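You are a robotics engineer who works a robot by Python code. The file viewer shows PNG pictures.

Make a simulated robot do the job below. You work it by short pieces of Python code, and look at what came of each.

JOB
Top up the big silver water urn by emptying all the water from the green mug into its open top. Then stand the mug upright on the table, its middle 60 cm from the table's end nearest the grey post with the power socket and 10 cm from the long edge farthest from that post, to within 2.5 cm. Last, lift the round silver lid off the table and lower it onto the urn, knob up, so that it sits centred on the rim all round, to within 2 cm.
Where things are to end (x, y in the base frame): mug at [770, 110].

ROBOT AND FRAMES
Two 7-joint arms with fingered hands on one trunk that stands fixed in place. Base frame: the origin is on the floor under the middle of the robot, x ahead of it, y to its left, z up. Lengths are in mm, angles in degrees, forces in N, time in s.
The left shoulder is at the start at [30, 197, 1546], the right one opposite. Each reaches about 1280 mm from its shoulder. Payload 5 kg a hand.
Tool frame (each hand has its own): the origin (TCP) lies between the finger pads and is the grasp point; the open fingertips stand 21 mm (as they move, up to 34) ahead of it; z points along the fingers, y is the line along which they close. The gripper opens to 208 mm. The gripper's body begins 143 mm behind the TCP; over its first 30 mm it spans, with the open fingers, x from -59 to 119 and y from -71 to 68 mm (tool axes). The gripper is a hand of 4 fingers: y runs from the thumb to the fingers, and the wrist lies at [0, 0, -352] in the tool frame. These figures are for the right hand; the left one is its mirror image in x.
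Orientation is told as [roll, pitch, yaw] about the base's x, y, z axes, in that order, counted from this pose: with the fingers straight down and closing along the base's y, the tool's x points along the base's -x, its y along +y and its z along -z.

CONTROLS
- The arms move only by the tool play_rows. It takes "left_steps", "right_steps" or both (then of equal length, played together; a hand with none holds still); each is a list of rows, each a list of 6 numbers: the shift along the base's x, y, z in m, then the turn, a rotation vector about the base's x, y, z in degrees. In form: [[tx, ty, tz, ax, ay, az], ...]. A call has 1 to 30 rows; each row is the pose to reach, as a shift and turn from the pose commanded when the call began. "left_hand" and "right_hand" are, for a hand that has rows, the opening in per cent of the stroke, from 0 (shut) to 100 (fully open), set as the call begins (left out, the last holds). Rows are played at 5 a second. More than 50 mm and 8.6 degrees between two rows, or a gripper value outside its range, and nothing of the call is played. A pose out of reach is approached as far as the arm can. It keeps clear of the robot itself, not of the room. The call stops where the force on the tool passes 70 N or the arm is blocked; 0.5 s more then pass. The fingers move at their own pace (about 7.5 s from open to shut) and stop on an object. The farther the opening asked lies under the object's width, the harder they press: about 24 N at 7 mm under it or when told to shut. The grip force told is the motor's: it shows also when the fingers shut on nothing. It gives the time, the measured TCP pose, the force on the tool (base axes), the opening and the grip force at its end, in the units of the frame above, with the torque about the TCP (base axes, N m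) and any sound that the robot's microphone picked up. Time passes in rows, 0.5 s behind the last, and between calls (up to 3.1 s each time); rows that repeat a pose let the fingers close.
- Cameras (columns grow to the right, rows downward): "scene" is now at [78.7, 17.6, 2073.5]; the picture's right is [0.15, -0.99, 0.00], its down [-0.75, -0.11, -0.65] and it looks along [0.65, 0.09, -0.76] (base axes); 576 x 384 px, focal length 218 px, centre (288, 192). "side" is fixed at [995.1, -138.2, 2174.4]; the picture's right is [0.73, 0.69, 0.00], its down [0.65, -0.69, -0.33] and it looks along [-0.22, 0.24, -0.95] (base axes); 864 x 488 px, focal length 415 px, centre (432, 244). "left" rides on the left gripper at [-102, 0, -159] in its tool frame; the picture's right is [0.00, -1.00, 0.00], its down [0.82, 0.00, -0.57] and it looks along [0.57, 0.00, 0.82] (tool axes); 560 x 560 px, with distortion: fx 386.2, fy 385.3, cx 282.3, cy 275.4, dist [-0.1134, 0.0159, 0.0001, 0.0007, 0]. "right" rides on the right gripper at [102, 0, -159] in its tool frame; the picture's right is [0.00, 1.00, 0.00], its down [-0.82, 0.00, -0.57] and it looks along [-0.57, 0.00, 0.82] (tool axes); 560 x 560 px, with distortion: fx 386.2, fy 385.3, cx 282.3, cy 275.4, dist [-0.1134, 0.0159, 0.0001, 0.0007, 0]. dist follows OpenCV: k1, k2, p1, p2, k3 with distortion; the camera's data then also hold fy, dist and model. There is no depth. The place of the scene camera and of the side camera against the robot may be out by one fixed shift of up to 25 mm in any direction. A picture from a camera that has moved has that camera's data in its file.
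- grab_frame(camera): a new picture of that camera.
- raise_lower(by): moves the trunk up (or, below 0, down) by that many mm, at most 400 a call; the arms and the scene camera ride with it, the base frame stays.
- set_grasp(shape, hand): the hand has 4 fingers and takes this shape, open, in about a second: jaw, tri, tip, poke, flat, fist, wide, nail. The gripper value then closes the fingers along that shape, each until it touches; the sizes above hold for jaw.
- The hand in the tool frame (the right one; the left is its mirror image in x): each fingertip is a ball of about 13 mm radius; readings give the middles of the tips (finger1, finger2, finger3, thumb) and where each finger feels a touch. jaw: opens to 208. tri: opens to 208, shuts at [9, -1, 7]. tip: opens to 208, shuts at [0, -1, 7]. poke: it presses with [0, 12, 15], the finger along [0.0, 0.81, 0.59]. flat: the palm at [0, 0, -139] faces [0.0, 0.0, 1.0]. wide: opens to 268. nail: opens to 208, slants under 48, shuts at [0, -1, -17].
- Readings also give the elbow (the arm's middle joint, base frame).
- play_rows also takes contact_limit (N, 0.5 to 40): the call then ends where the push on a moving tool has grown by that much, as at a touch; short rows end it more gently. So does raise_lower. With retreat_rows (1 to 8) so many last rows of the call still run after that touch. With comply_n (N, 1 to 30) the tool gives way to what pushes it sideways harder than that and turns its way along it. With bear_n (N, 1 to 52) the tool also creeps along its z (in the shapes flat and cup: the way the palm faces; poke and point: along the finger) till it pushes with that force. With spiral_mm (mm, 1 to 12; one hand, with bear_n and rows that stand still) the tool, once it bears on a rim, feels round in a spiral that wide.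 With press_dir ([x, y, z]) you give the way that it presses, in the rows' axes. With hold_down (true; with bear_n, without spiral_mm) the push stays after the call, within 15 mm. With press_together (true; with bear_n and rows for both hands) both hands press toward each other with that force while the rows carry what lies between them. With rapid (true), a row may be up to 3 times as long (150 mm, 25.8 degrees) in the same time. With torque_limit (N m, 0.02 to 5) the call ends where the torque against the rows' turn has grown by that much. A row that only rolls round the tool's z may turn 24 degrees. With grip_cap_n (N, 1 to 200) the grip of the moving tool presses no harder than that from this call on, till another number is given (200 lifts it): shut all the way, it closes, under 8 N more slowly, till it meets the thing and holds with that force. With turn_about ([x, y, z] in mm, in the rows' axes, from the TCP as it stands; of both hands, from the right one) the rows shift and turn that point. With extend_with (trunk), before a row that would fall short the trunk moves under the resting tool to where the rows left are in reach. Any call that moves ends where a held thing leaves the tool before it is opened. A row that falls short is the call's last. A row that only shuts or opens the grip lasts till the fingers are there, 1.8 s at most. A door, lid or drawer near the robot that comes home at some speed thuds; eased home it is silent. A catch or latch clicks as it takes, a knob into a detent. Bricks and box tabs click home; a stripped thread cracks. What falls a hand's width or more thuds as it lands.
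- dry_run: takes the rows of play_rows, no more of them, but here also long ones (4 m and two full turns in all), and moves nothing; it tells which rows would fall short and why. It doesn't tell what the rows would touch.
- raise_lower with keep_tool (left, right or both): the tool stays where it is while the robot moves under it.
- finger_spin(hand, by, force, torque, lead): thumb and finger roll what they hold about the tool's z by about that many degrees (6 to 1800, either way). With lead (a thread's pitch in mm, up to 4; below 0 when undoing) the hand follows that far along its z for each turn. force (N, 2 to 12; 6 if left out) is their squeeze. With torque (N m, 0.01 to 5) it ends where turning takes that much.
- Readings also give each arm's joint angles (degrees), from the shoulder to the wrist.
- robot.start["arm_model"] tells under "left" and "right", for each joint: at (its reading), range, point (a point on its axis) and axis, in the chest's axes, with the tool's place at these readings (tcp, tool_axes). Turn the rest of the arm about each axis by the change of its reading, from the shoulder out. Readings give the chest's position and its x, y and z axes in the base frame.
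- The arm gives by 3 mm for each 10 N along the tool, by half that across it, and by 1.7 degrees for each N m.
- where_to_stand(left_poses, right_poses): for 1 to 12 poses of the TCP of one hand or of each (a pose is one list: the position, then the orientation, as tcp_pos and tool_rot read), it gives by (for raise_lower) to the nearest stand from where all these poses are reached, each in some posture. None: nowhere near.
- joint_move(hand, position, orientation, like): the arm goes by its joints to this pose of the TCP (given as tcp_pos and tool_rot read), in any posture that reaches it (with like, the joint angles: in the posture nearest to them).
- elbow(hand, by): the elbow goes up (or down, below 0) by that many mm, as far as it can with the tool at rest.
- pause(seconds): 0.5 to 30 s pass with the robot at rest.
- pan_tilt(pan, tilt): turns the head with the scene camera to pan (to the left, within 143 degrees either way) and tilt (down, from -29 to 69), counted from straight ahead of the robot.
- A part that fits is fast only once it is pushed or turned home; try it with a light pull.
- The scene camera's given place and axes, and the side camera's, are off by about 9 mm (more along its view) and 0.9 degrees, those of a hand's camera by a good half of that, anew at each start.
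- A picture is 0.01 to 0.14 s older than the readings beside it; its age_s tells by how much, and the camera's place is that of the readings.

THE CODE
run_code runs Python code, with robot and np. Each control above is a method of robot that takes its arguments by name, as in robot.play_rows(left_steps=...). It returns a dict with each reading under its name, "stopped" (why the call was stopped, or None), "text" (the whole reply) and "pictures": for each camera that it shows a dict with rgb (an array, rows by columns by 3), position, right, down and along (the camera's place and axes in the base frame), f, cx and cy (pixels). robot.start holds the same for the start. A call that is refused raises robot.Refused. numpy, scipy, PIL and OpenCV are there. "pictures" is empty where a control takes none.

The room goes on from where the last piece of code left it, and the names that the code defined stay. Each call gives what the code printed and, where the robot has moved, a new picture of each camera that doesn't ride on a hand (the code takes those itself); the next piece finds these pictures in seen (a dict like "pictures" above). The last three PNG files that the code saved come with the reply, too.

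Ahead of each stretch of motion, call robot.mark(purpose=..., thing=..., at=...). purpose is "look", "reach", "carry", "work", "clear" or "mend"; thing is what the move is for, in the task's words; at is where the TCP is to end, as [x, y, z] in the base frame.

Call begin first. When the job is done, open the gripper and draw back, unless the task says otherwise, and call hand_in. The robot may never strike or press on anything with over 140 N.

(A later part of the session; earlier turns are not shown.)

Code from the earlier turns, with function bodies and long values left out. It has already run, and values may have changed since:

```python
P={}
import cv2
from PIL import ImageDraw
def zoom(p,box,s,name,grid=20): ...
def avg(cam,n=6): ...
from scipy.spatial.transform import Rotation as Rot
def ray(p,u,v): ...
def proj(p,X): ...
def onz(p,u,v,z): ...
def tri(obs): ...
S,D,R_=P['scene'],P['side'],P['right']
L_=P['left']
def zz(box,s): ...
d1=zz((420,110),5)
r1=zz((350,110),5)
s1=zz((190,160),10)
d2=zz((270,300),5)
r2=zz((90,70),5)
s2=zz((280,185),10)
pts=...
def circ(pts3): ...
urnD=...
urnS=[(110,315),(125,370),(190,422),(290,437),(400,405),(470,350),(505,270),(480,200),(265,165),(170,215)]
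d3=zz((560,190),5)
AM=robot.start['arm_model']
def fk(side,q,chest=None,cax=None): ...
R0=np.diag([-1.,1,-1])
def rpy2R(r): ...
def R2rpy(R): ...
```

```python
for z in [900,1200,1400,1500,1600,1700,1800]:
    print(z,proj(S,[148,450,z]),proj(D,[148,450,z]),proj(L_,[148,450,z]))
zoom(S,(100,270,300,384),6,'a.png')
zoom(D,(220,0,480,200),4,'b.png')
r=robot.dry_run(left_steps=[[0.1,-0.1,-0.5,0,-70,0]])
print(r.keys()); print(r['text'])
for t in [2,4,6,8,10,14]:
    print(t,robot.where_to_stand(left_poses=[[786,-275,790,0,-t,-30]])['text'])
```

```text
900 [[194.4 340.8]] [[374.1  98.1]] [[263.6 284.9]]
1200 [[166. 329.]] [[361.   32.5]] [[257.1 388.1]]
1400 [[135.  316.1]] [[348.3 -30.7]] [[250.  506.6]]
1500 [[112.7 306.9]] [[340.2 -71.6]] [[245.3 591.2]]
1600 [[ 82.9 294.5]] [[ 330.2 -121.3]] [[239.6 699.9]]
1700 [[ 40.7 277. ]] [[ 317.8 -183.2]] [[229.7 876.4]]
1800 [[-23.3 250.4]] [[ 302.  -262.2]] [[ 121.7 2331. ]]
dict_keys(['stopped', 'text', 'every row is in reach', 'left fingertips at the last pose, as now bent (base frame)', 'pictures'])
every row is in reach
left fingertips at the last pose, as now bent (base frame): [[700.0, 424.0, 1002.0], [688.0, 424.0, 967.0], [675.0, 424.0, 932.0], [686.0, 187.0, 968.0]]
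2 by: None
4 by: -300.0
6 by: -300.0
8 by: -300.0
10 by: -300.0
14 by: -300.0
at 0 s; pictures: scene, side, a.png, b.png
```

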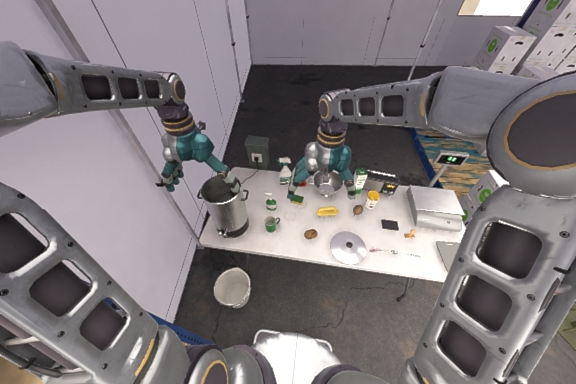

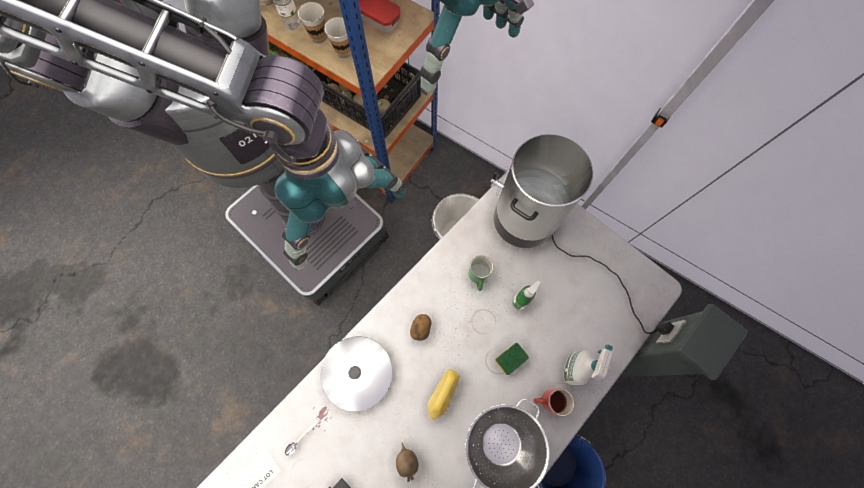

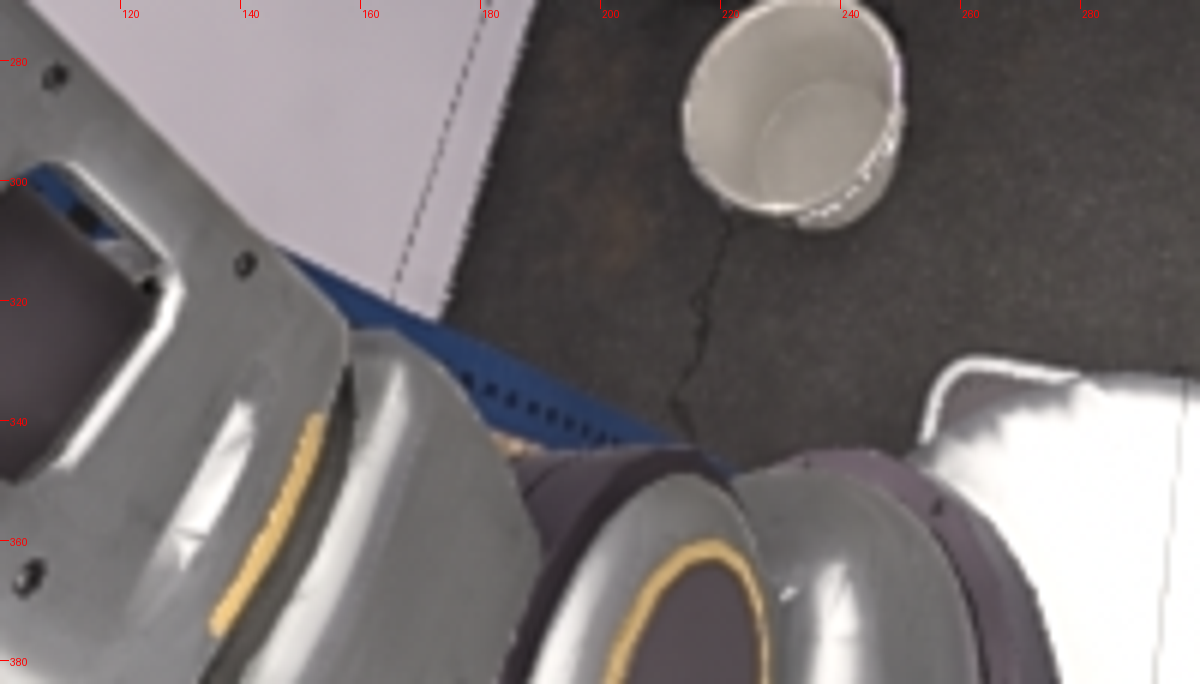

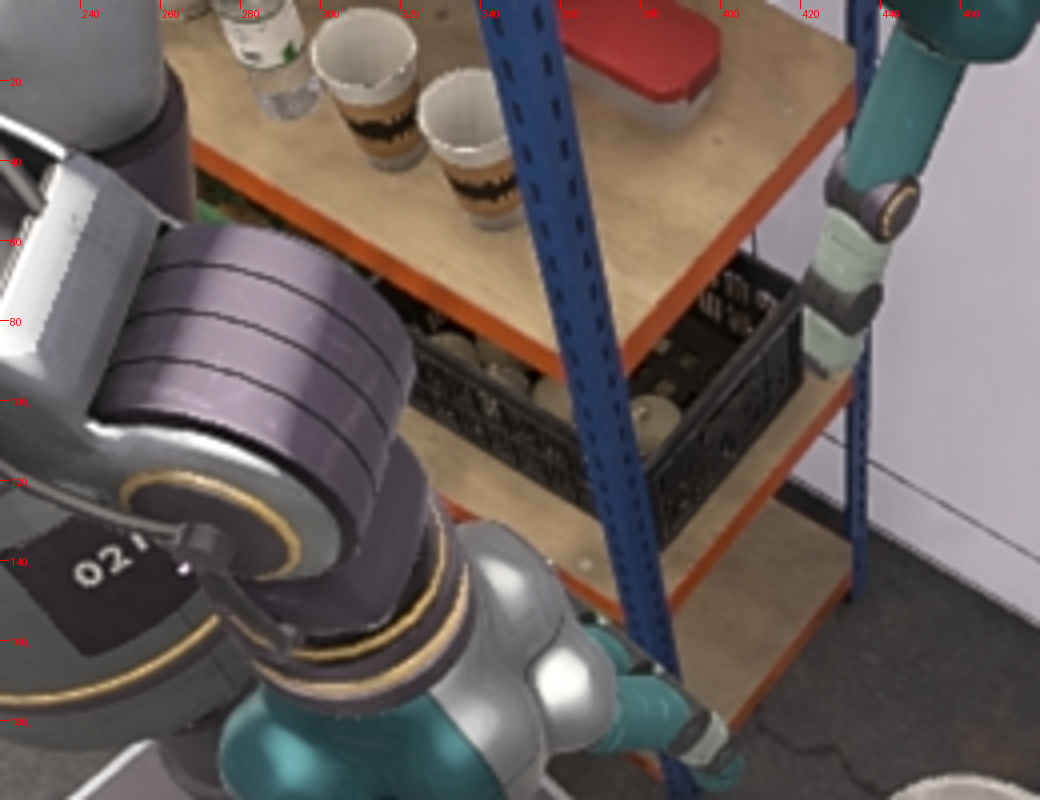

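```python
LIM={s:np.array(AM[s]['range']) for s in AM}
def jac(side,q,chest):
    p,R,pts,ax=fk(side,q,chest)
    return p,R,pts,np.vstack([np.cross(ax,p-pts).T/1000,ax.T])
def ik(side,pos,R,q0,chest=None,qpref=None,it=100,k=0.0):
    q=np.array(q0,float)
    for i in range(it):
        p,Rc,pts,J=jac(side,q,chest)
        e=np.r_[(np.array(pos)-p)/1000,Rot.from_matrix(R@Rc.T).as_rotvec()]
        Ji=J.T@np.linalg.inv(J@J.T+1e-4*np.eye(6))
        dq=Ji@e
        if qpref is not None and i<it-10: dq+=(np.eye(7)-Ji@J)@np.radians(np.array(qpref)-q)*k
        dq=np.degrees(dq); m=np.abs(dq).max()
        if m>8: dq*=8/m
        q=np.clip(q+dq,LIM[side][:,0],LIM[side][:,1])
        if m<1e-3: break
    return q,np.linalg.norm(e[:3])*1000,pts
def Rz(a): return Rot.from_euler('z',a,degrees=True).as_matrix()
PITCH=15; AZ=-14
Rg=rpy2R([0,-90+PITCH,AZ]); MUG=np.array([855,250,807.])
pre=MUG-Rz(AZ)@[130,0,0]+[0,0,50]
q0=np.array(robot.start['left_joint angles']); ch0=np.array(robot.start['chest position'])
def postd(pts):
    seg=np.r_[np.linspace(pts[1],pts[3],10),np.linspace(pts[3],pts[5],10)]
    return np.linalg.norm(seg[:,:2]-[150,455],axis=1).min()
URN=np.array([845,520,1133.])
def pourpose(th,az,h,back=25,off=10,rimup=38,Rm=39):
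    d=Rz(az-90+off)@[1,0,0]; axis=np.cross([0,0,1],d)
    T=Rot.from_rotvec(axis*np.radians(th)).as_matrix()
    lip=URN-d*back+[0,0,h]
    return lip-T@(d*Rm+[0,0,rimup]), T@rpy2R([0,-90+PITCH,az])
def interp(A,B,n):
    rv=Rot.from_matrix(B[1]@A[1].T).as_rotvec()
    return [(A[0]+(B[0]-A[0])*t,Rot.from_rotvec(rv*t).as_matrix()@A[1]) for t in np.linspace(0,1,n+1)[1:]]
for dz in [0,-150]:
  ch=ch0+[0,0,dz]
  for pref in [[0,90,0,80,0,-50,90],[-20,90,20,80,0,-50,90]]:
    q,e,pts=ik('left',pre,Rg,pref,ch,pref,200,0.2); print('dz',dz,'pre',q,round(e,1),pts[3],postd(pts))
    way=[(pre,Rg),(MUG,Rg),(MUG+[0,0,420],Rg),pourpose(0,10,150),pourpose(45,10,100),pourpose(90,10,60),pourpose(130,10,60)]
    for A,B in zip(way[:-1],way[1:]):
        for p,R in interp(A,B,10): q,e,pts=ik('left',p,R,q,ch)
        print('   ',p,q,round(e,1),pts[3],round(postd(pts)))
```

```text
dz 0 pre [ 20.4  97.9 -25.7  88.  -29.6 -88.8  89.2] 0.0 [ 462.2  332.  1386.3] 210.05002029178794
    [855. 250. 807.] [ 19.4 105.5 -23.   63.8 -27.2 -71.6  94.7] 0.0 [ 449.   296.6 1334. ] 223
    [ 855.  250. 1227.] [  0.7  56.7 -25.6 116.  -29.5 -71.6  94.1] 0.0 [ 450.6  299.3 1754.4] 222
    [ 823.1  580.1 1245. ] [ 14.1  51.8 -32.3 110.  -25.3 -67.8 102.6] 0.0 [ 410.4  402.  1756.6] 170
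    [ 817.8  594.7 1233.7] [ -2.8  60.  -46.3 112.3  -3.3 -63.6  64.8] 0.0 [ 459.7  281.2 1743.5] 230
    [ 823.5  579.2 1232. ] [-17.7  79.2 -57.9 110.1  24.8 -61.4  30.3] 0.0 [ 492.5  118.3 1647.1] 275
    [ 835.1  547.3 1247.3] [-25.9  97.8 -66.1 105.3  47.  -58.8  -2.5] 0.0 [ 471.1    9.8 1527.4] 284
dz 0 pre [ 20.8  97.7 -25.3  88.  -30.  -88.6  88.8] 0.1 [ 461.4  335.2 1386.6] 208.60423538834948
    [855. 250. 807.] [ 19.7 105.3 -22.5  63.8 -27.7 -71.4  94.4] 0.0 [ 448.5  298.9 1334. ] 222
    [ 855.  250. 1227.] [  1.2  56.5 -24.9 116.  -29.6 -71.3  93.6] 0.0 [ 449.6  303.2 1754.6] 220
    [ 823.1  580.1 1245. ] [ 14.6  51.5 -31.6 110.  -25.5 -67.6 102.1] 0.0 [ 408.5  405.1 1757.1] 168
    [ 817.8  594.7 1233.7] [ -2.3  59.5 -45.6 112.3  -3.3 -63.6  64.1] 0.0 [ 458.2  285.3 1745. ] 229
    [ 823.5  579.2 1232. ] [-17.3  78.6 -57.3 110.1  24.7 -61.7  29.5] 0.0 [ 492.5  122.9 1650.4] 274
    [ 835.1  547.3 1247.3] [-25.5  97.  -65.4 105.3  46.7 -59.5  -3.2] 0.0 [ 473.    13.8 1532.3] 284
dz -150 pre [ 16.4  80.3 -23.9 109.2 -33.  -90.6  85.4] 0.1 [ 483.3  355.4 1383.7] 203.89712661440146
    [855. 250. 807.] [ 14.3  86.5 -20.   89.4 -28.6 -76.1  90.1] 0.0 [ 491.2  318.8 1340.5] 219
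    [ 855.  250. 1227.] [ -2.9  37.9 -23.9 122.5 -32.5 -58.4  94.8] 0.0 [ 355.1  320.  1728. ] 199
    [ 823.1  580.1 1245. ] [  9.7  33.8 -31.8 115.6 -30.3 -55.  102.4] 0.0 [ 317.9  395.3 1726.2] 145
    [ 817.8  594.7 1233.7] [ -9.6  41.2 -48.7 117.8  -8.5 -51.9  58.9] 0.0 [ 366.8  292.3 1725.3] 215
    [ 823.5  579.2 1232. ] [-26.   63.2 -64.  117.6  16.2 -55.   26.3] 0.0 [ 438.1  120.  1636.8] 276
    [ 835.1  547.3 1247.3] [-33.7  86.1 -73.7 115.   35.  -54.6   0.3] 0.0 [ 450.5  -11.6 1494.6] 284
dz -150 pre [ 16.6  80.2 -23.8 109.2 -33.1 -90.5  85.2] 0.1 [ 483.   356.3 1383.8] 203.44848931037794
    [855. 250. 807.] [ 14.4  86.5 -19.9  89.4 -28.7 -76.   90. ] 0.0 [ 491.   319.6 1340.5] 219
    [ 855.  250. 1227.] [ -2.8  37.9 -23.7 122.5 -32.5 -58.3  94.7] 0.0 [ 354.9  320.9 1727.9] 198
    [ 823.1  580.1 1245. ] [  9.8  33.7 -31.6 115.6 -30.3 -54.9 102.3] 0.0 [ 317.4  395.9 1726.2] 144
    [ 817.8  594.7 1233.7] [ -9.5  41.1 -48.4 117.8  -8.5 -51.9  58.7] 0.0 [ 366.3  293.3 1725.6] 215
    [ 823.5  579.2 1232. ] [-25.9  63.  -63.8 117.6  16.3 -55.1  26. ] 0.0 [ 437.8  121.5 1637.8] 276
    [ 835.1  547.3 1247.3] [-33.6  85.8 -73.5 115.   35.  -54.8  -0. ] 0.0 [ 450.7  -10.3 1496.4] 284
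at 0 s; pictures: none, as the robot has not moved
```

```python
from scipy.interpolate import CubicSpline, PchipInterpolator
from scipy.spatial.transform import RotationSpline
last=dict(robot.start)
def meas(s): return (np.array(last[s+'_tcp_pos'],float),rpy2R(last[s+'_tool_rot']))
CMD={s:meas(s) for s in ['left','right']}
def ease(n,a=0.25):
    t=(np.arange(n)+.5)/n; v=np.minimum(1,np.minimum(t,1-t)/a); v=np.sin(v*np.pi/2)
    return np.cumsum(v)/v.sum()
def curve(way,n,a=0.25):
    ps=np.array([w[0] for w in way],float); Rs=Rot.from_matrix([w[1] for w in way])
    d=np.linalg.norm(np.diff(ps,axis=0),axis=1); an=np.degrees((Rs[1:]*Rs[:-1].inv()).magnitude())
    s=np.r_[0,np.cumsum(np.hypot(d,an*4)+1e-6)]; s/=s[-1]
    f=PchipInterpolator(s,ps); g=PchipInterpolator(s,(Rs*Rs[0].inv()).as_rotvec())
    return [(f(t),Rot.from_rotvec(g(t)).as_matrix()@way[0][1]) for t in ease(n,a)]
def rows(s,path,base=None):
    p0,Rb=base or CMD[s]
    return [[*map(float,(p-p0)/1000),*map(float,Rot.from_matrix(R@Rb.T).as_rotvec(degrees=True))] for p,R in path]
def steps(s,path,base=None):
    pp=[base or CMD[s]]+list(path)
    return round(max(np.linalg.norm(a[0]-b[0]) for a,b in zip(pp,pp[1:])),1),round(max(np.degrees(Rot.from_matrix(a[1]@b[1].T).magnitude()) for a,b in zip(pp,pp[1:])),1)
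def show(r):
    print('\n'.join(l for l in r['text'].split('\n') if not l.startswith(('right_','chest axes','head'))))
def play(L=None,R=None,quiet=False,**kw):
    global last
    if L is not None: kw['left_steps']=rows('left',L)
    if R is not None: kw['right_steps']=rows('right',R)
    r=robot.play_rows(**kw); last.update(r)
    for s,pa in (('left',L),('right',R)):
        if pa is not None: CMD[s]=meas(s) if r['stopped'] else pa[-1]
    if not quiet or r['stopped']: show(r)
    return r
def sim(path,q=None,ch=None,every=4):
    q=np.array(last['left_joint angles'] if q is None else q); ch=last['chest position'] if ch is None else ch
    for i,(p,R) in enumerate(path):
        q,e,pts=ik('left',p,R,q,ch)
        if i%every==0 or i==len(path)-1: print(i,p,q,round(e,1),'elbow',pts[3],round(postd(pts)))
    return q
pre=MUG-Rz(AZ)@[125,0,0]+[0,0,45]
pL=curve([CMD['left'],(np.array([640,300,1200.]),rpy2R([0,-40,-8])),(np.array([690,285,940.]),rpy2R([0,-70,-13])),(pre,Rg)],22)
pR=curve([CMD['right'],(np.array([540,-580,1470.]),rpy2R([0,0,0]))],22)
print(steps('left',pL),steps('right',pR)); sim(pL,every=2)
print('urn clearance',min(np.linalg.norm((p+R@np.array(t))[:2]-URN[:2])-112 for p,R in pL for t in [(-50,130,21),(50,130,21)] if p[2]<1220))
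print(robot.dry_run(left_steps=rows('left',pL),right_steps=rows('right',pR))['text'])
```

```text
(np.float64(37.5), np.float64(5.0)) (np.float64(31.3), np.float64(0.0))
0 [ 582.5  406.4 1464.9] [  8.9  11.3  -2.1 101.9 -21.2  63.8  87.7] 0.0 elbow [ 163.8  377.3 1971.5] 79
2 [ 590.   386.6 1432.2] [  8.9  10.   -2.  109.  -22.2  53.1  89. ] 0.0 elbow [ 153.2  376.8 1974.9] 78
4 [ 602.7  355.8 1375.9] [  9.1   9.8  -2.5 119.8 -26.1  34.2  92.2] 0.0 elbow [ 151.6  377.4 1975.1] 78
6 [ 616.7  327.4 1311.5] [  5.   13.5  -9.5 129.5 -39.7  11.5 104. ] 0.0 elbow [ 181.7  373.3 1967.1] 88
8 [ 630.7  307.4 1245.2] [-19.4  27.9 -42.2 135.8 -42.6 -19.9 109.1] 0.0 elbow [ 276.8  285.1 1949. ] 202
10 [ 644.4  297.8 1177.1] [-14.5  43.9 -42.9 137.4 -33.8 -46.8 101.6] 0.0 elbow [ 380.4  251.9 1870.1] 236
12 [ 656.2  292.9 1105.7] [ -4.9  59.5 -37.9 133.8 -28.9 -69.5  96.2] 0.0 elbow [ 459.9  261.8 1750.2] 237
14 [ 668.4  289.3 1032.3] [  4.1  73.6 -33.3 124.6 -27.  -84.8  92.3] 0.0 elbow [ 495.9  286.3 1620.8] 230
16 [684.6 286.  959.2] [ 10.9  85.5 -30.5 111.5 -26.7 -92.   90.6] 0.0 elbow [ 496.6  303.9 1508.5] 224
18 [709.4 282.5 894.9] [ 15.3  94.3 -29.   97.6 -26.5 -92.1  91. ] 0.0 elbow [ 481.6  309.5 1427.9] 222
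20 [730.8 280.5 857. ] [ 17.5  99.1 -28.5  88.  -26.4 -89.9  92.1] 0.0 elbow [ 468.1  309.6 1385. ] 220
21 [733.7 280.2 852. ] [ 17.8  99.8 -28.5  86.7 -26.4 -89.5  92.2] 0.0 elbow [ 466.   309.5 1379.3] 220
urn clearance 18.639237132923085
every row is in reach
left fingertips at the last pose, as now bent (base frame): [[777.0, 388.0, 887.0], [768.0, 390.0, 851.0], [758.0, 392.0, 815.0], [709.0, 160.0, 851.0]]
right fingertips at the last pose, as now bent (base frame): [[502.0, -465.0, 1464.0], [539.0, -465.0, 1464.0], [576.0, -465.0, 1464.0], [539.0, -700.0, 1467.0]]
at 0 s; pictures: scene, side
```

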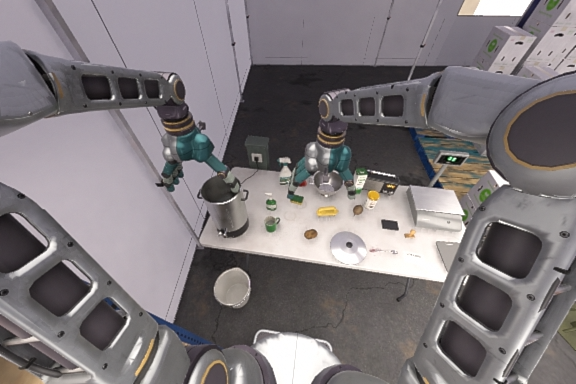

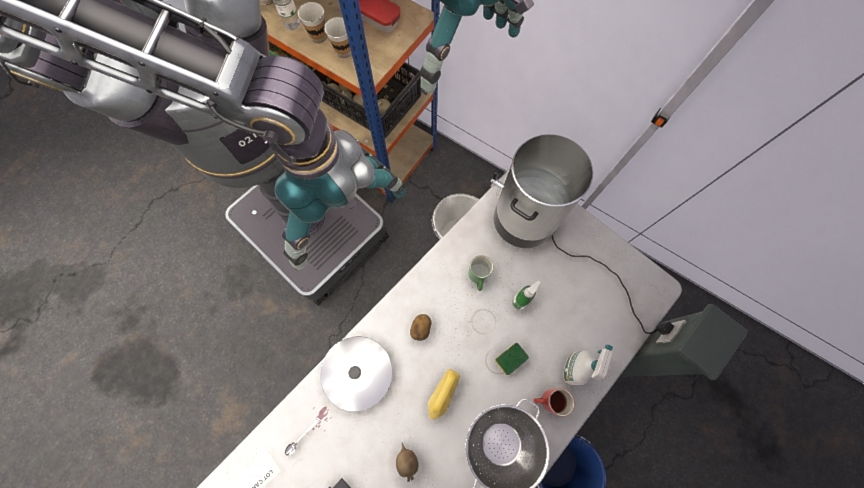

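```python
pL=curve([CMD['left'],(np.array([630,300,1200.]),rpy2R([0,-20,-8])),(np.array([680,282,960.]),rpy2R([0,-58,-13])),(pre,Rg)],22)
print(steps('left',pL),steps('right',pR)); sim(pL,every=2)
print('urn clearance',min(np.linalg.norm((p+R@np.array(t))[:2]-URN[:2])-112 for p,R in pL for t in [(-50,130,21),(50,130,21)] if p[2]<1220))
print(robot.dry_run(left_steps=rows('left',pL),right_steps=rows('right',pR))['text'])
```

```text
(np.float64(39.8), np.float64(6.0)) (np.float64(31.3), np.float64(0.0))
0 [ 582.4  406.2 1464. ] [  8.8  11.7  -2.1 101.5 -21.2  64.4  87.7] 0.0 elbow [ 167.   377.3 1970.4] 80
2 [ 589.   384.6 1424.8] [  8.5  13.   -1.9 105.9 -22.3  57.6  89.3] 0.0 elbow [ 177.3  376.6 1967.3] 83
4 [ 600.4  351.4 1359.6] [  8.   15.7  -2.  112.9 -25.2  44.9  92.4] 0.0 elbow [ 198.6  375.7 1959.5] 93
6 [ 613.3  321.6 1288.2] [  7.   19.9  -4.  119.7 -31.1  28.9  97.6] 0.0 elbow [ 231.4  373.3 1945.7] 115
8 [ 626.6  302.7 1217.8] [  1.5  26.5 -13.1 125.  -41.5  10.  106.9] 0.0 elbow [ 280.2  353.7 1925.6] 155
10 [ 639.4  294.2 1148.6] [-11.2  39.2 -33.1 128.5 -41.8 -16.7 109.3] 0.0 elbow [ 358.   279.1 1887.5] 221
12 [ 651.5  288.1 1080.3] [ -8.8  53.9 -36.9 129.6 -32.8 -43.9 101.1] 0.0 elbow [ 435.6  250.8 1797.7] 240
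14 [ 665.5  283.9 1013.2] [ -0.1  68.2 -33.7 124.9 -28.2 -66.5  94.7] 0.0 elbow [ 487.1  269.1 1674.5] 235
16 [684.3 281.7 947.5] [  8.3  81.2 -30.2 114.  -27.  -81.   91.1] 0.0 elbow [ 499.9  295.9 1549.5] 227
18 [711.6 280.5 890. ] [ 14.8  91.9 -28.1  99.3 -27.2 -87.3  90.4] 0.0 elbow [ 485.6  312.2 1447.4] 221
20 [731.1 280.2 856.4] [ 18.4  98.3 -27.3  88.3 -27.6 -88.8  90.9] 0.0 elbow [ 467.2  317.8 1388.5] 217
21 [733.7 280.2 852. ] [ 18.9  99.2 -27.2  86.7 -27.7 -88.9  91.1] 0.0 elbow [ 464.1  318.3 1380.6] 216
urn clearance 18.63923713292317
every row is in reach
left fingertips at the last pose, as now bent (base frame): [[777.0, 388.0, 887.0], [768.0, 390.0, 851.0], [758.0, 392.0, 815.0], [709.0, 160.0, 851.0]]
right fingertips at the last pose, as now bent (base frame): [[502.0, -465.0, 1464.0], [539.0, -465.0, 1464.0], [576.0, -465.0, 1464.0], [539.0, -700.0, 1467.0]]
at 0 s; pictures: scene, side
```

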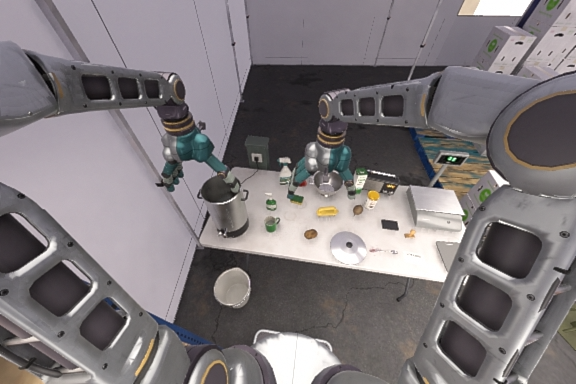

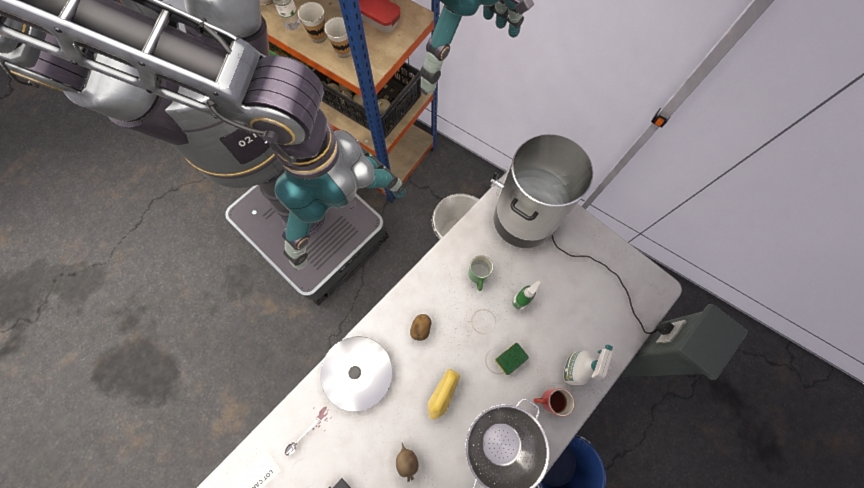

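```python
robot.mark(purpose='reach',thing='green mug',at=[855,250,807])
r=play(pL,pR,left_hand=58)
print(r['right_tcp_pos'],r['right_elbow'])
L1=avg('left'); S1=avg('scene'); D1=avg('side')
def ring(c,r,n=60): 
    t=np.linspace(0,2*np.pi,n); return np.array(c)+np.c_[r*np.cos(t),r*np.sin(t),0*t]
def overlay(p,box,s,name,sets,grid=20):
    im=zoom(p,box,s,None,grid); d=ImageDraw.Draw(im)
    for X in sets:
        for u,v in proj(p,X):
            x,y=(u-box[0])*s,(v-box[1])*s; d.ellipse([x-1,y-1,x+1,y+1],fill='red')
    im.save(name)
overlay(L1,(0,0,560,560),2,'a.png',[ring([855,250,845],39),ring([855,250,750],35),ring([845,520,750],110)])
```

```text
clock: 5.7
left_tcp_pos: [732.2, 279.9, 850.6]
left_tool_rot: [-0.4, -74.9, -13.2]
left_force: [0.0, 0.2, 0.4]
left_moment: [0.03, 0.02, -0.02]
left_opening: 120.7
left_finger_force: 0.1
left_shape: jaw
left_fingertips: [[-36.8, 73.4, 8.7], [0.5, 73.3, 8.8], [37.1, 72.6, 9.0], [-0.1, -75.8, 6.1]]
left_joint angles: [19.2, 98.9, -26.8, 87.7, -27.7, -89.6, 90.5]
left_elbow: [462.9, 320.1, 1383.0]
left joints allow a turn about the tool's z of: [290.0, -120.0]
right joints allow a turn about the tool's z of: [350.0, -60.0]
trunk travel left (down, up): [-398.0, 92.0]
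chest position: [5.4, -2.1, 1543.5]
[539.8, -579.9, 1475.6] [152.7, -399.8, 1964.6]
at 6 s; pictures: scene, side, a.png
```

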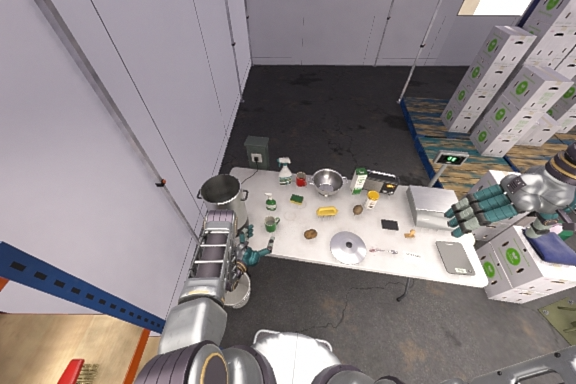

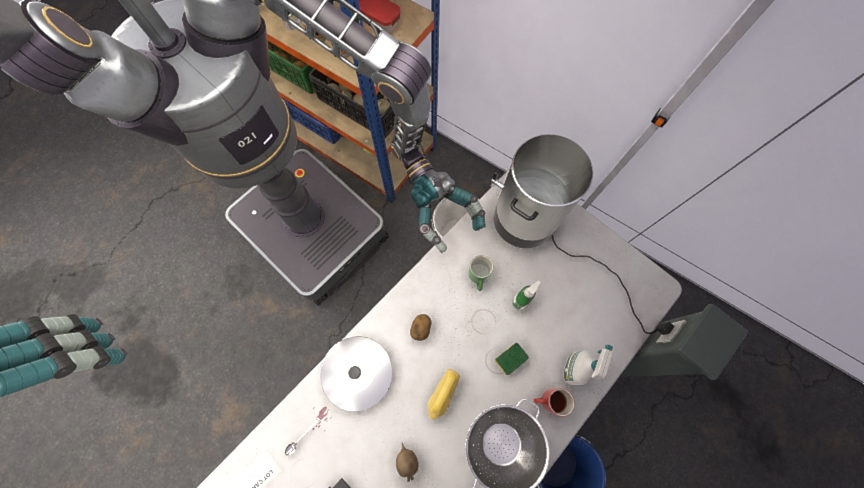

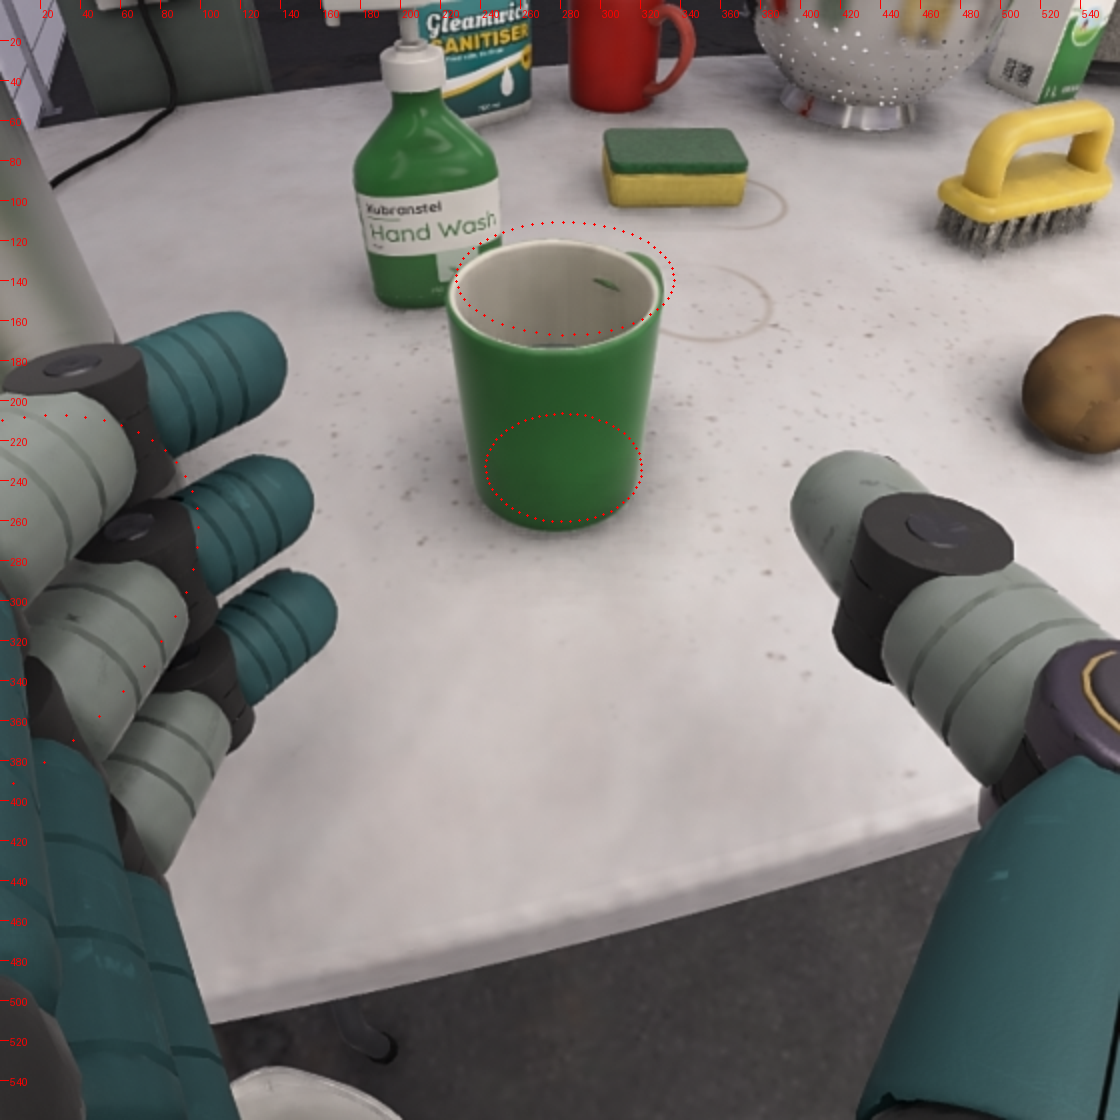

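```python
l1=zz((0,0),2)
rimL=[(446,298),(462,268),(500,248),(555,240),(610,247),(648,268),(662,295),(645,325),(600,345),(555,350),(500,343),(462,323)]
for z in [830,835,840,845]: print(z,circ([onz(L1,*l1(*q),z) for q in rimL]))
for z in [740,745,750]: print('base',z,circ([onz(L1,*l1(*q),z) for q in [(477,480),(490,505),(520,524),(555,530),(595,523),(622,504),(637,478)]]), 'edge',onz(L1,*l1(215,1024),z),onz(L1,*l1(978,832),z))
print('ring',tri([(L1,*l1(706,303)),(D,483.6,321.5),(R_,350,222.8)]),tri([(L1,*l1(706,303)),(R_,350,222.8)]))
print('collar',tri([(L1,*l1(413,68))]+pts['soapcollar'][1:]) if False else tri([(L1,*l1(413,68)),(D,*d1(543,913)),(R_,*r1(352,786))]))
p,R=meas('left')
tips=np.array([p+R@np.array(t) for t in last['left_fingertips']])
def ball(cam,c,r=13,n=30):
    d=c-cam['position']; d/=np.linalg.norm(d); a=np.cross(d,[0.3,0.2,1]); a/=np.linalg.norm(a); b=np.cross(d,a); t=np.linspace(0,2*np.pi,n)[:,None]
    return c+r*(np.cos(t)*a+np.sin(t)*b)
overlay(L1,(0,100,560,400),2,'a.png',[ball(L1,t) for t in tips])
overlay(D1,(400,160,520,300),8,'b.png',[ball(D1,t) for t in tips]+[ring([855,250,845],39)])
overlay(S1,(190,160,300,270),9,'c.png',[ball(S1,t) for t in tips]+[ring([855,250,845],39),ring(URN,112)])
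```

```text
830 [869.2 250.7  40.5   0.6]
835 [861.1 252.6  39.3   0.6]
840 [853.  254.5  38.    0.6]
845 [844.9 256.3  36.7   0.6]
base 740 [862.2 251.8  37.1   0.3] edge [661.5 401.1 740. ] [661.2 152.9 740. ]
base 745 [857.1 253.   36.3   0.3] edge [660.5 399.3 745. ] [660.2 156.  745. ]
base 750 [852.1 254.1  35.6   0.3] edge [659.4 397.5 750. ] [659.2 159.2 750. ]
ring (array([978.9, 135. , 742.7]), [1.0, 2.5, 2.1]) (array([980.9, 133.4, 740.5]), [0.2, 0.2])
collar (array([1026.4,  282.4,  867.1]), [3.0, 1.9, 2.9])
at 6 s; pictures: a.png, b.png, c.png
```

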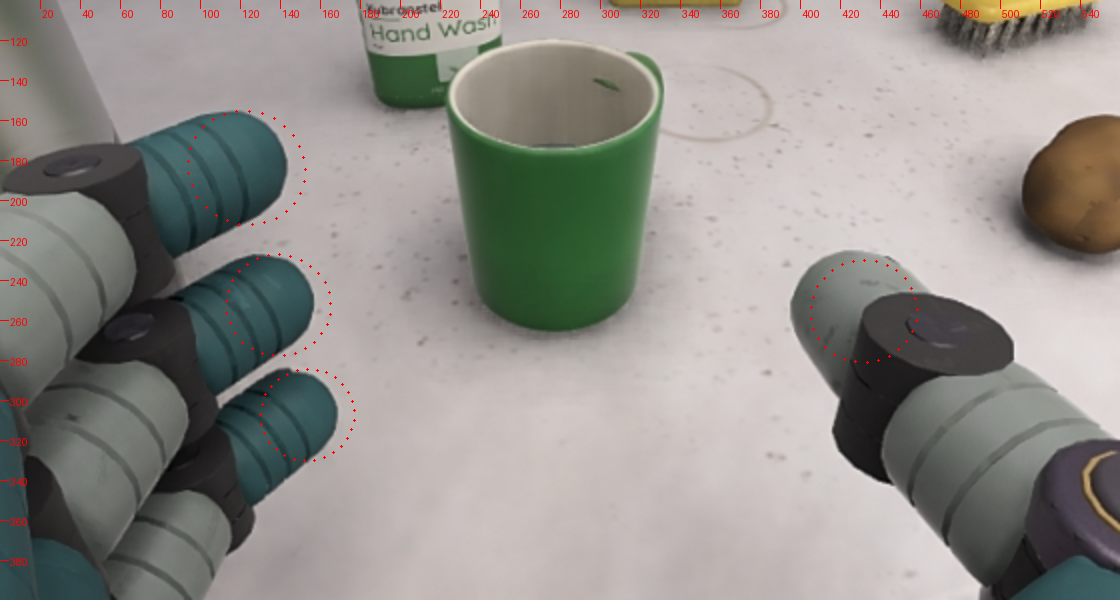

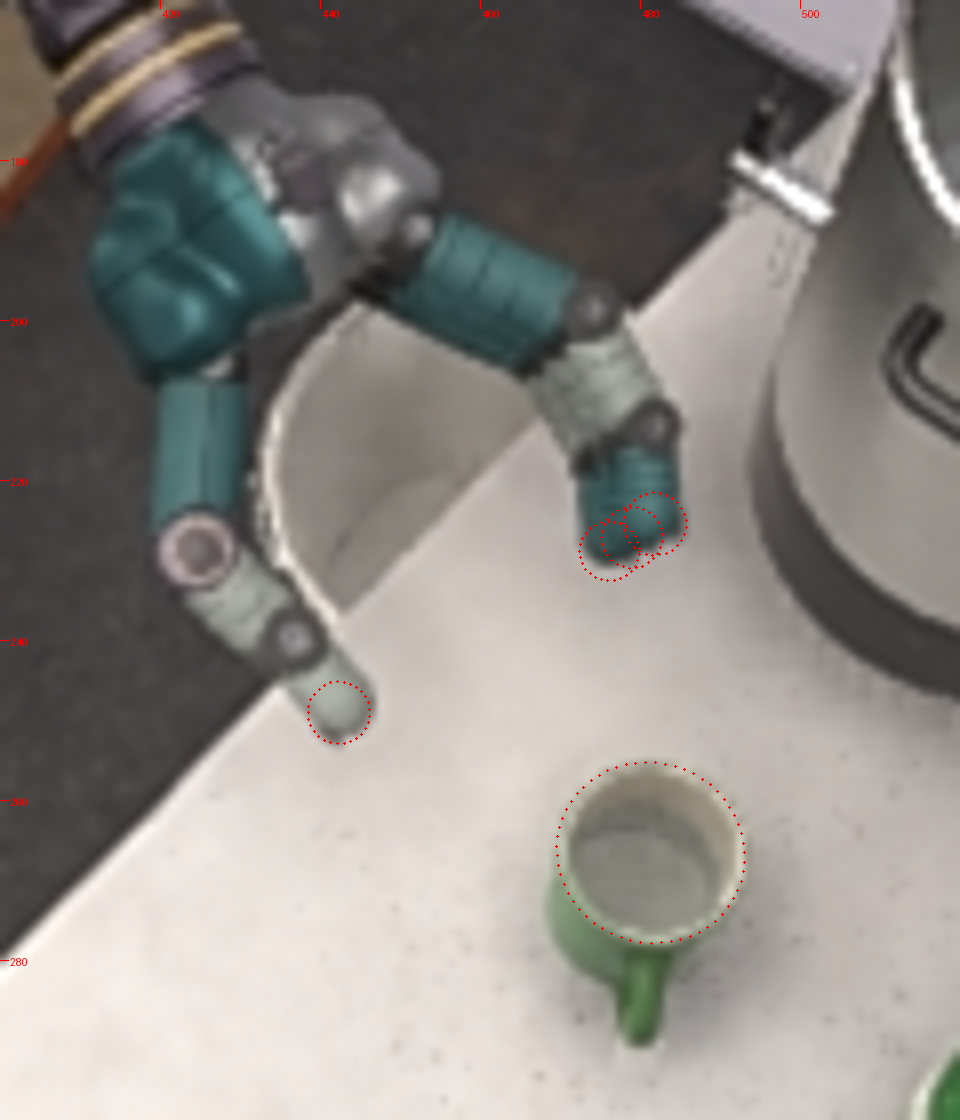

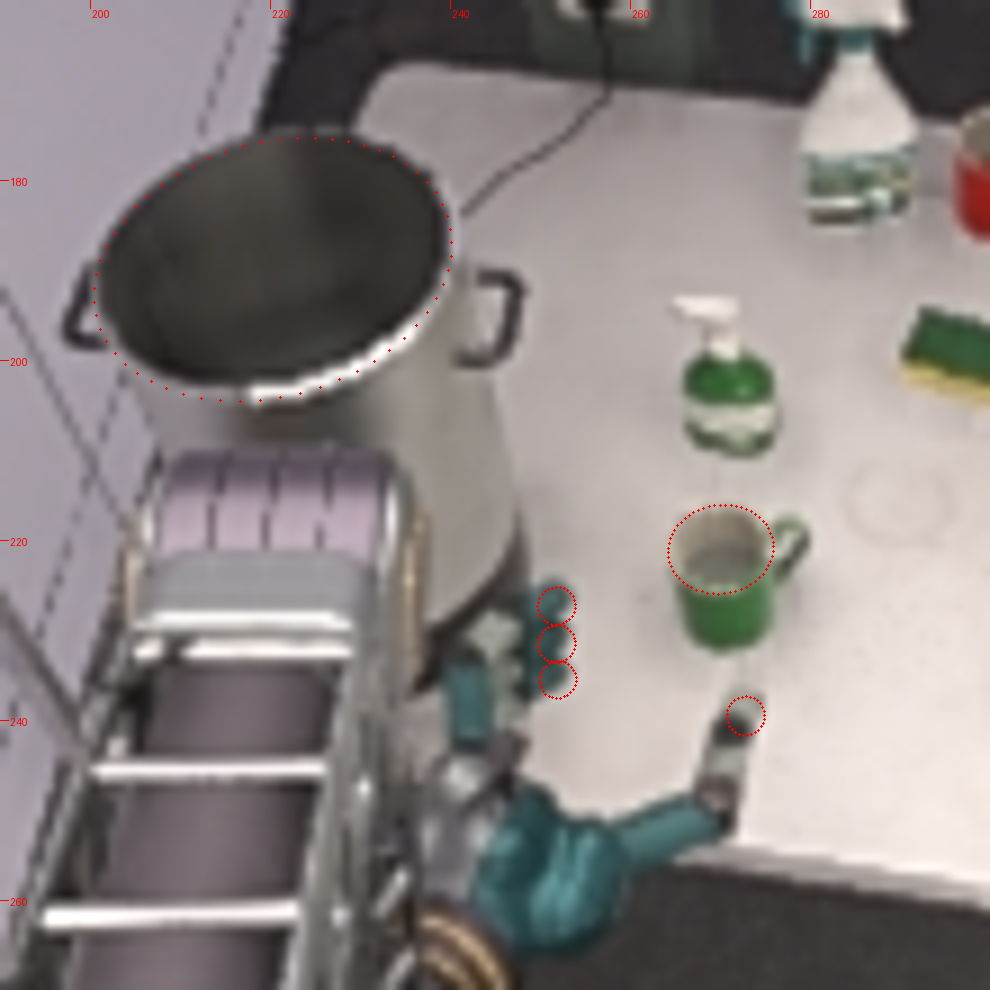

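```python
MUG=np.array([854,250.5,800.])
pL=curve([CMD['left'],(MUG,Rg)],7,0.4)
r=play(pL,left_hand=50)
L2=avg('left'); D2=avg('side')
p,R=meas('left'); tips=np.array([p+R@np.array(t) for t in last['left_fingertips']]); print(tips)
overlay(L2,(0,0,560,560),2,'a.png',[ring([856,253,838],38.5),ring([856,253,743],35)])
overlay(D2,(420,190,540,310),8,'b.png',[ball(D1,t) for t in tips])
```

```text
clock: 7.5
left_tcp_pos: [854.0, 249.0, 800.2]
left_tool_rot: [0.0, -75.3, -13.9]
left_force: [0.3, 0.4, -0.1]
left_moment: [-0.01, 0.01, 0.0]
left_opening: 103.7
left_finger_force: 0.0
left_shape: jaw
left_fingertips: [[-36.6, 64.6, 8.2], [-0.6, 65.5, 7.6], [36.7, 65.3, 8.1], [0.1, -66.7, 5.2]]
left_joint angles: [19.1, 105.9, -23.7, 64.2, -26.3, -72.9, 94.9]
left_elbow: [447.0, 291.7, 1332.4]
left joints allow a turn about the tool's z of: [280.0, -100.0]
trunk travel left (down, up): [-398.0, 92.0]
chest position: [5.9, -2.5, 1543.1]
[[886.2 307.6 833.5]
 [877.  310.8 798.9]
 [868.3 312.7 762.6]
 [842.8 183.1 798.8]]
at 8 s; pictures: scene, side, a.png, b.png
```

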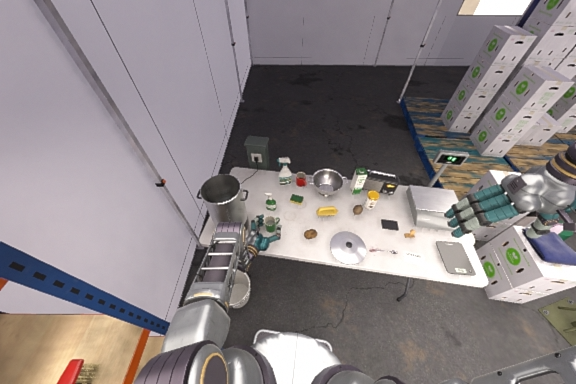

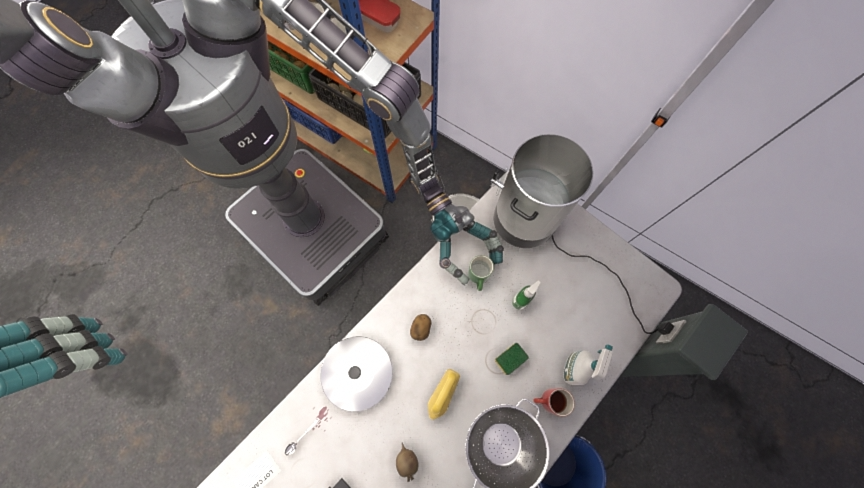

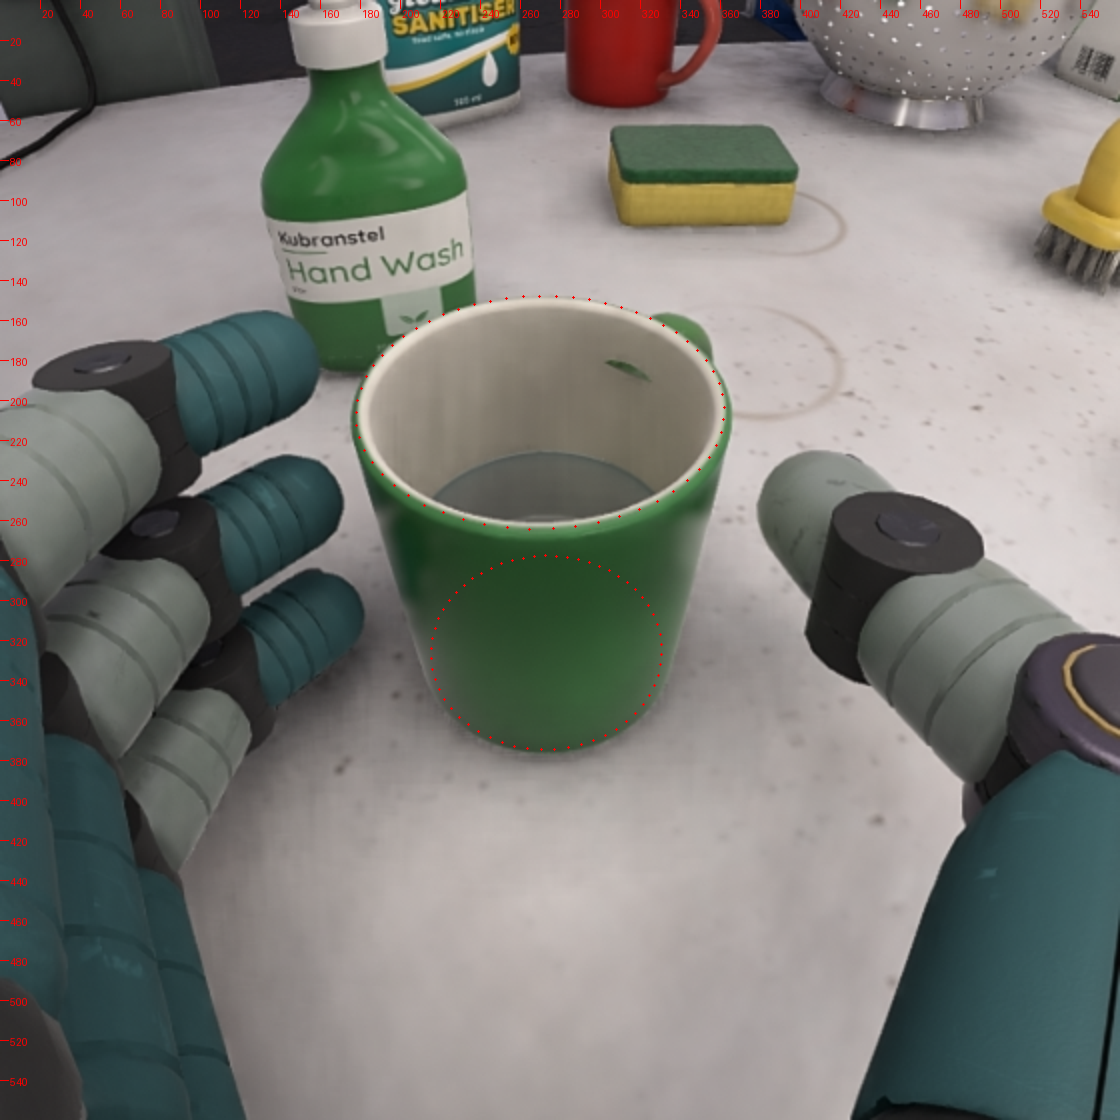

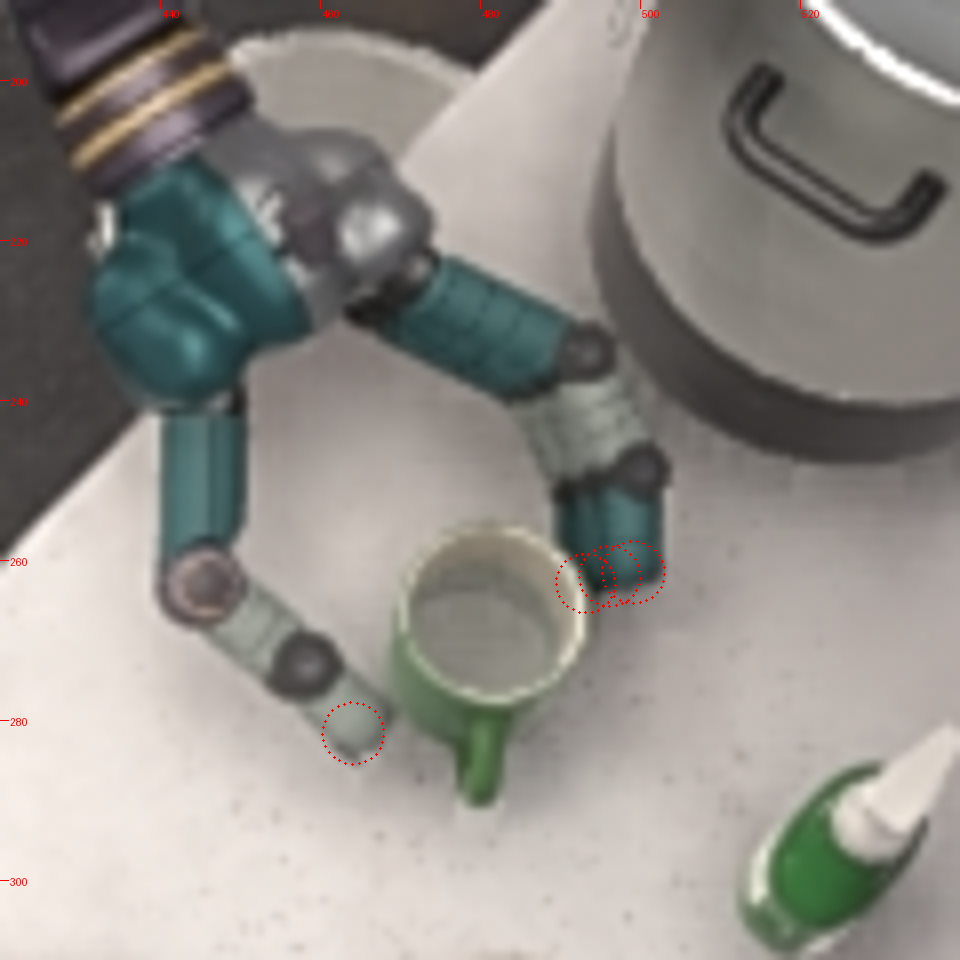

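```python
MUG=MUG+[0,0.5,-1.5]
r=play([(MUG,Rg)]*5,left_hand=0)
L3=avg('left')
overlay(L3,(0,0,560,560),2,'a.png',[ring([856,253,838],38.5),ring([856,253,743],35)])
```

```text
clock: 9.1
left_tcp_pos: [852.8, 249.7, 800.5]
left_tool_rot: [0.2, -75.1, -13.8]
left_force: [-0.1, 0.5, -0.6]
left_mean force: [0.27, 0.36, 0.04]
left_moment: [0.03, 0.0, 0.09]
left_opening: 72.1
left_finger_force: 23.5
left_shape: jaw
left_fingertips: [[-37.4, 48.6, 8.9], [-0.2, 50.5, 7.3], [36.8, 49.4, 9.2], [0.1, -52.4, 6.2]]
left_touch: [[-36.9, 38.1, 7.4], [0.1, 38.6, 5.8], [35.7, 38.3, 11.0], [-0.1, -38.6, 6.2]]
left_joint angles: [19.1, 105.9, -23.7, 64.2, -26.2, -72.7, 94.8]
left_elbow: [447.0, 291.7, 1332.4]
left joints allow a turn about the tool's z of: [280.0, -100.0]
trunk travel left (down, up): [-398.0, 92.0]
chest position: [4.8, -0.4, 1543.8]
at 9 s; pictures: scene, side, a.png
```

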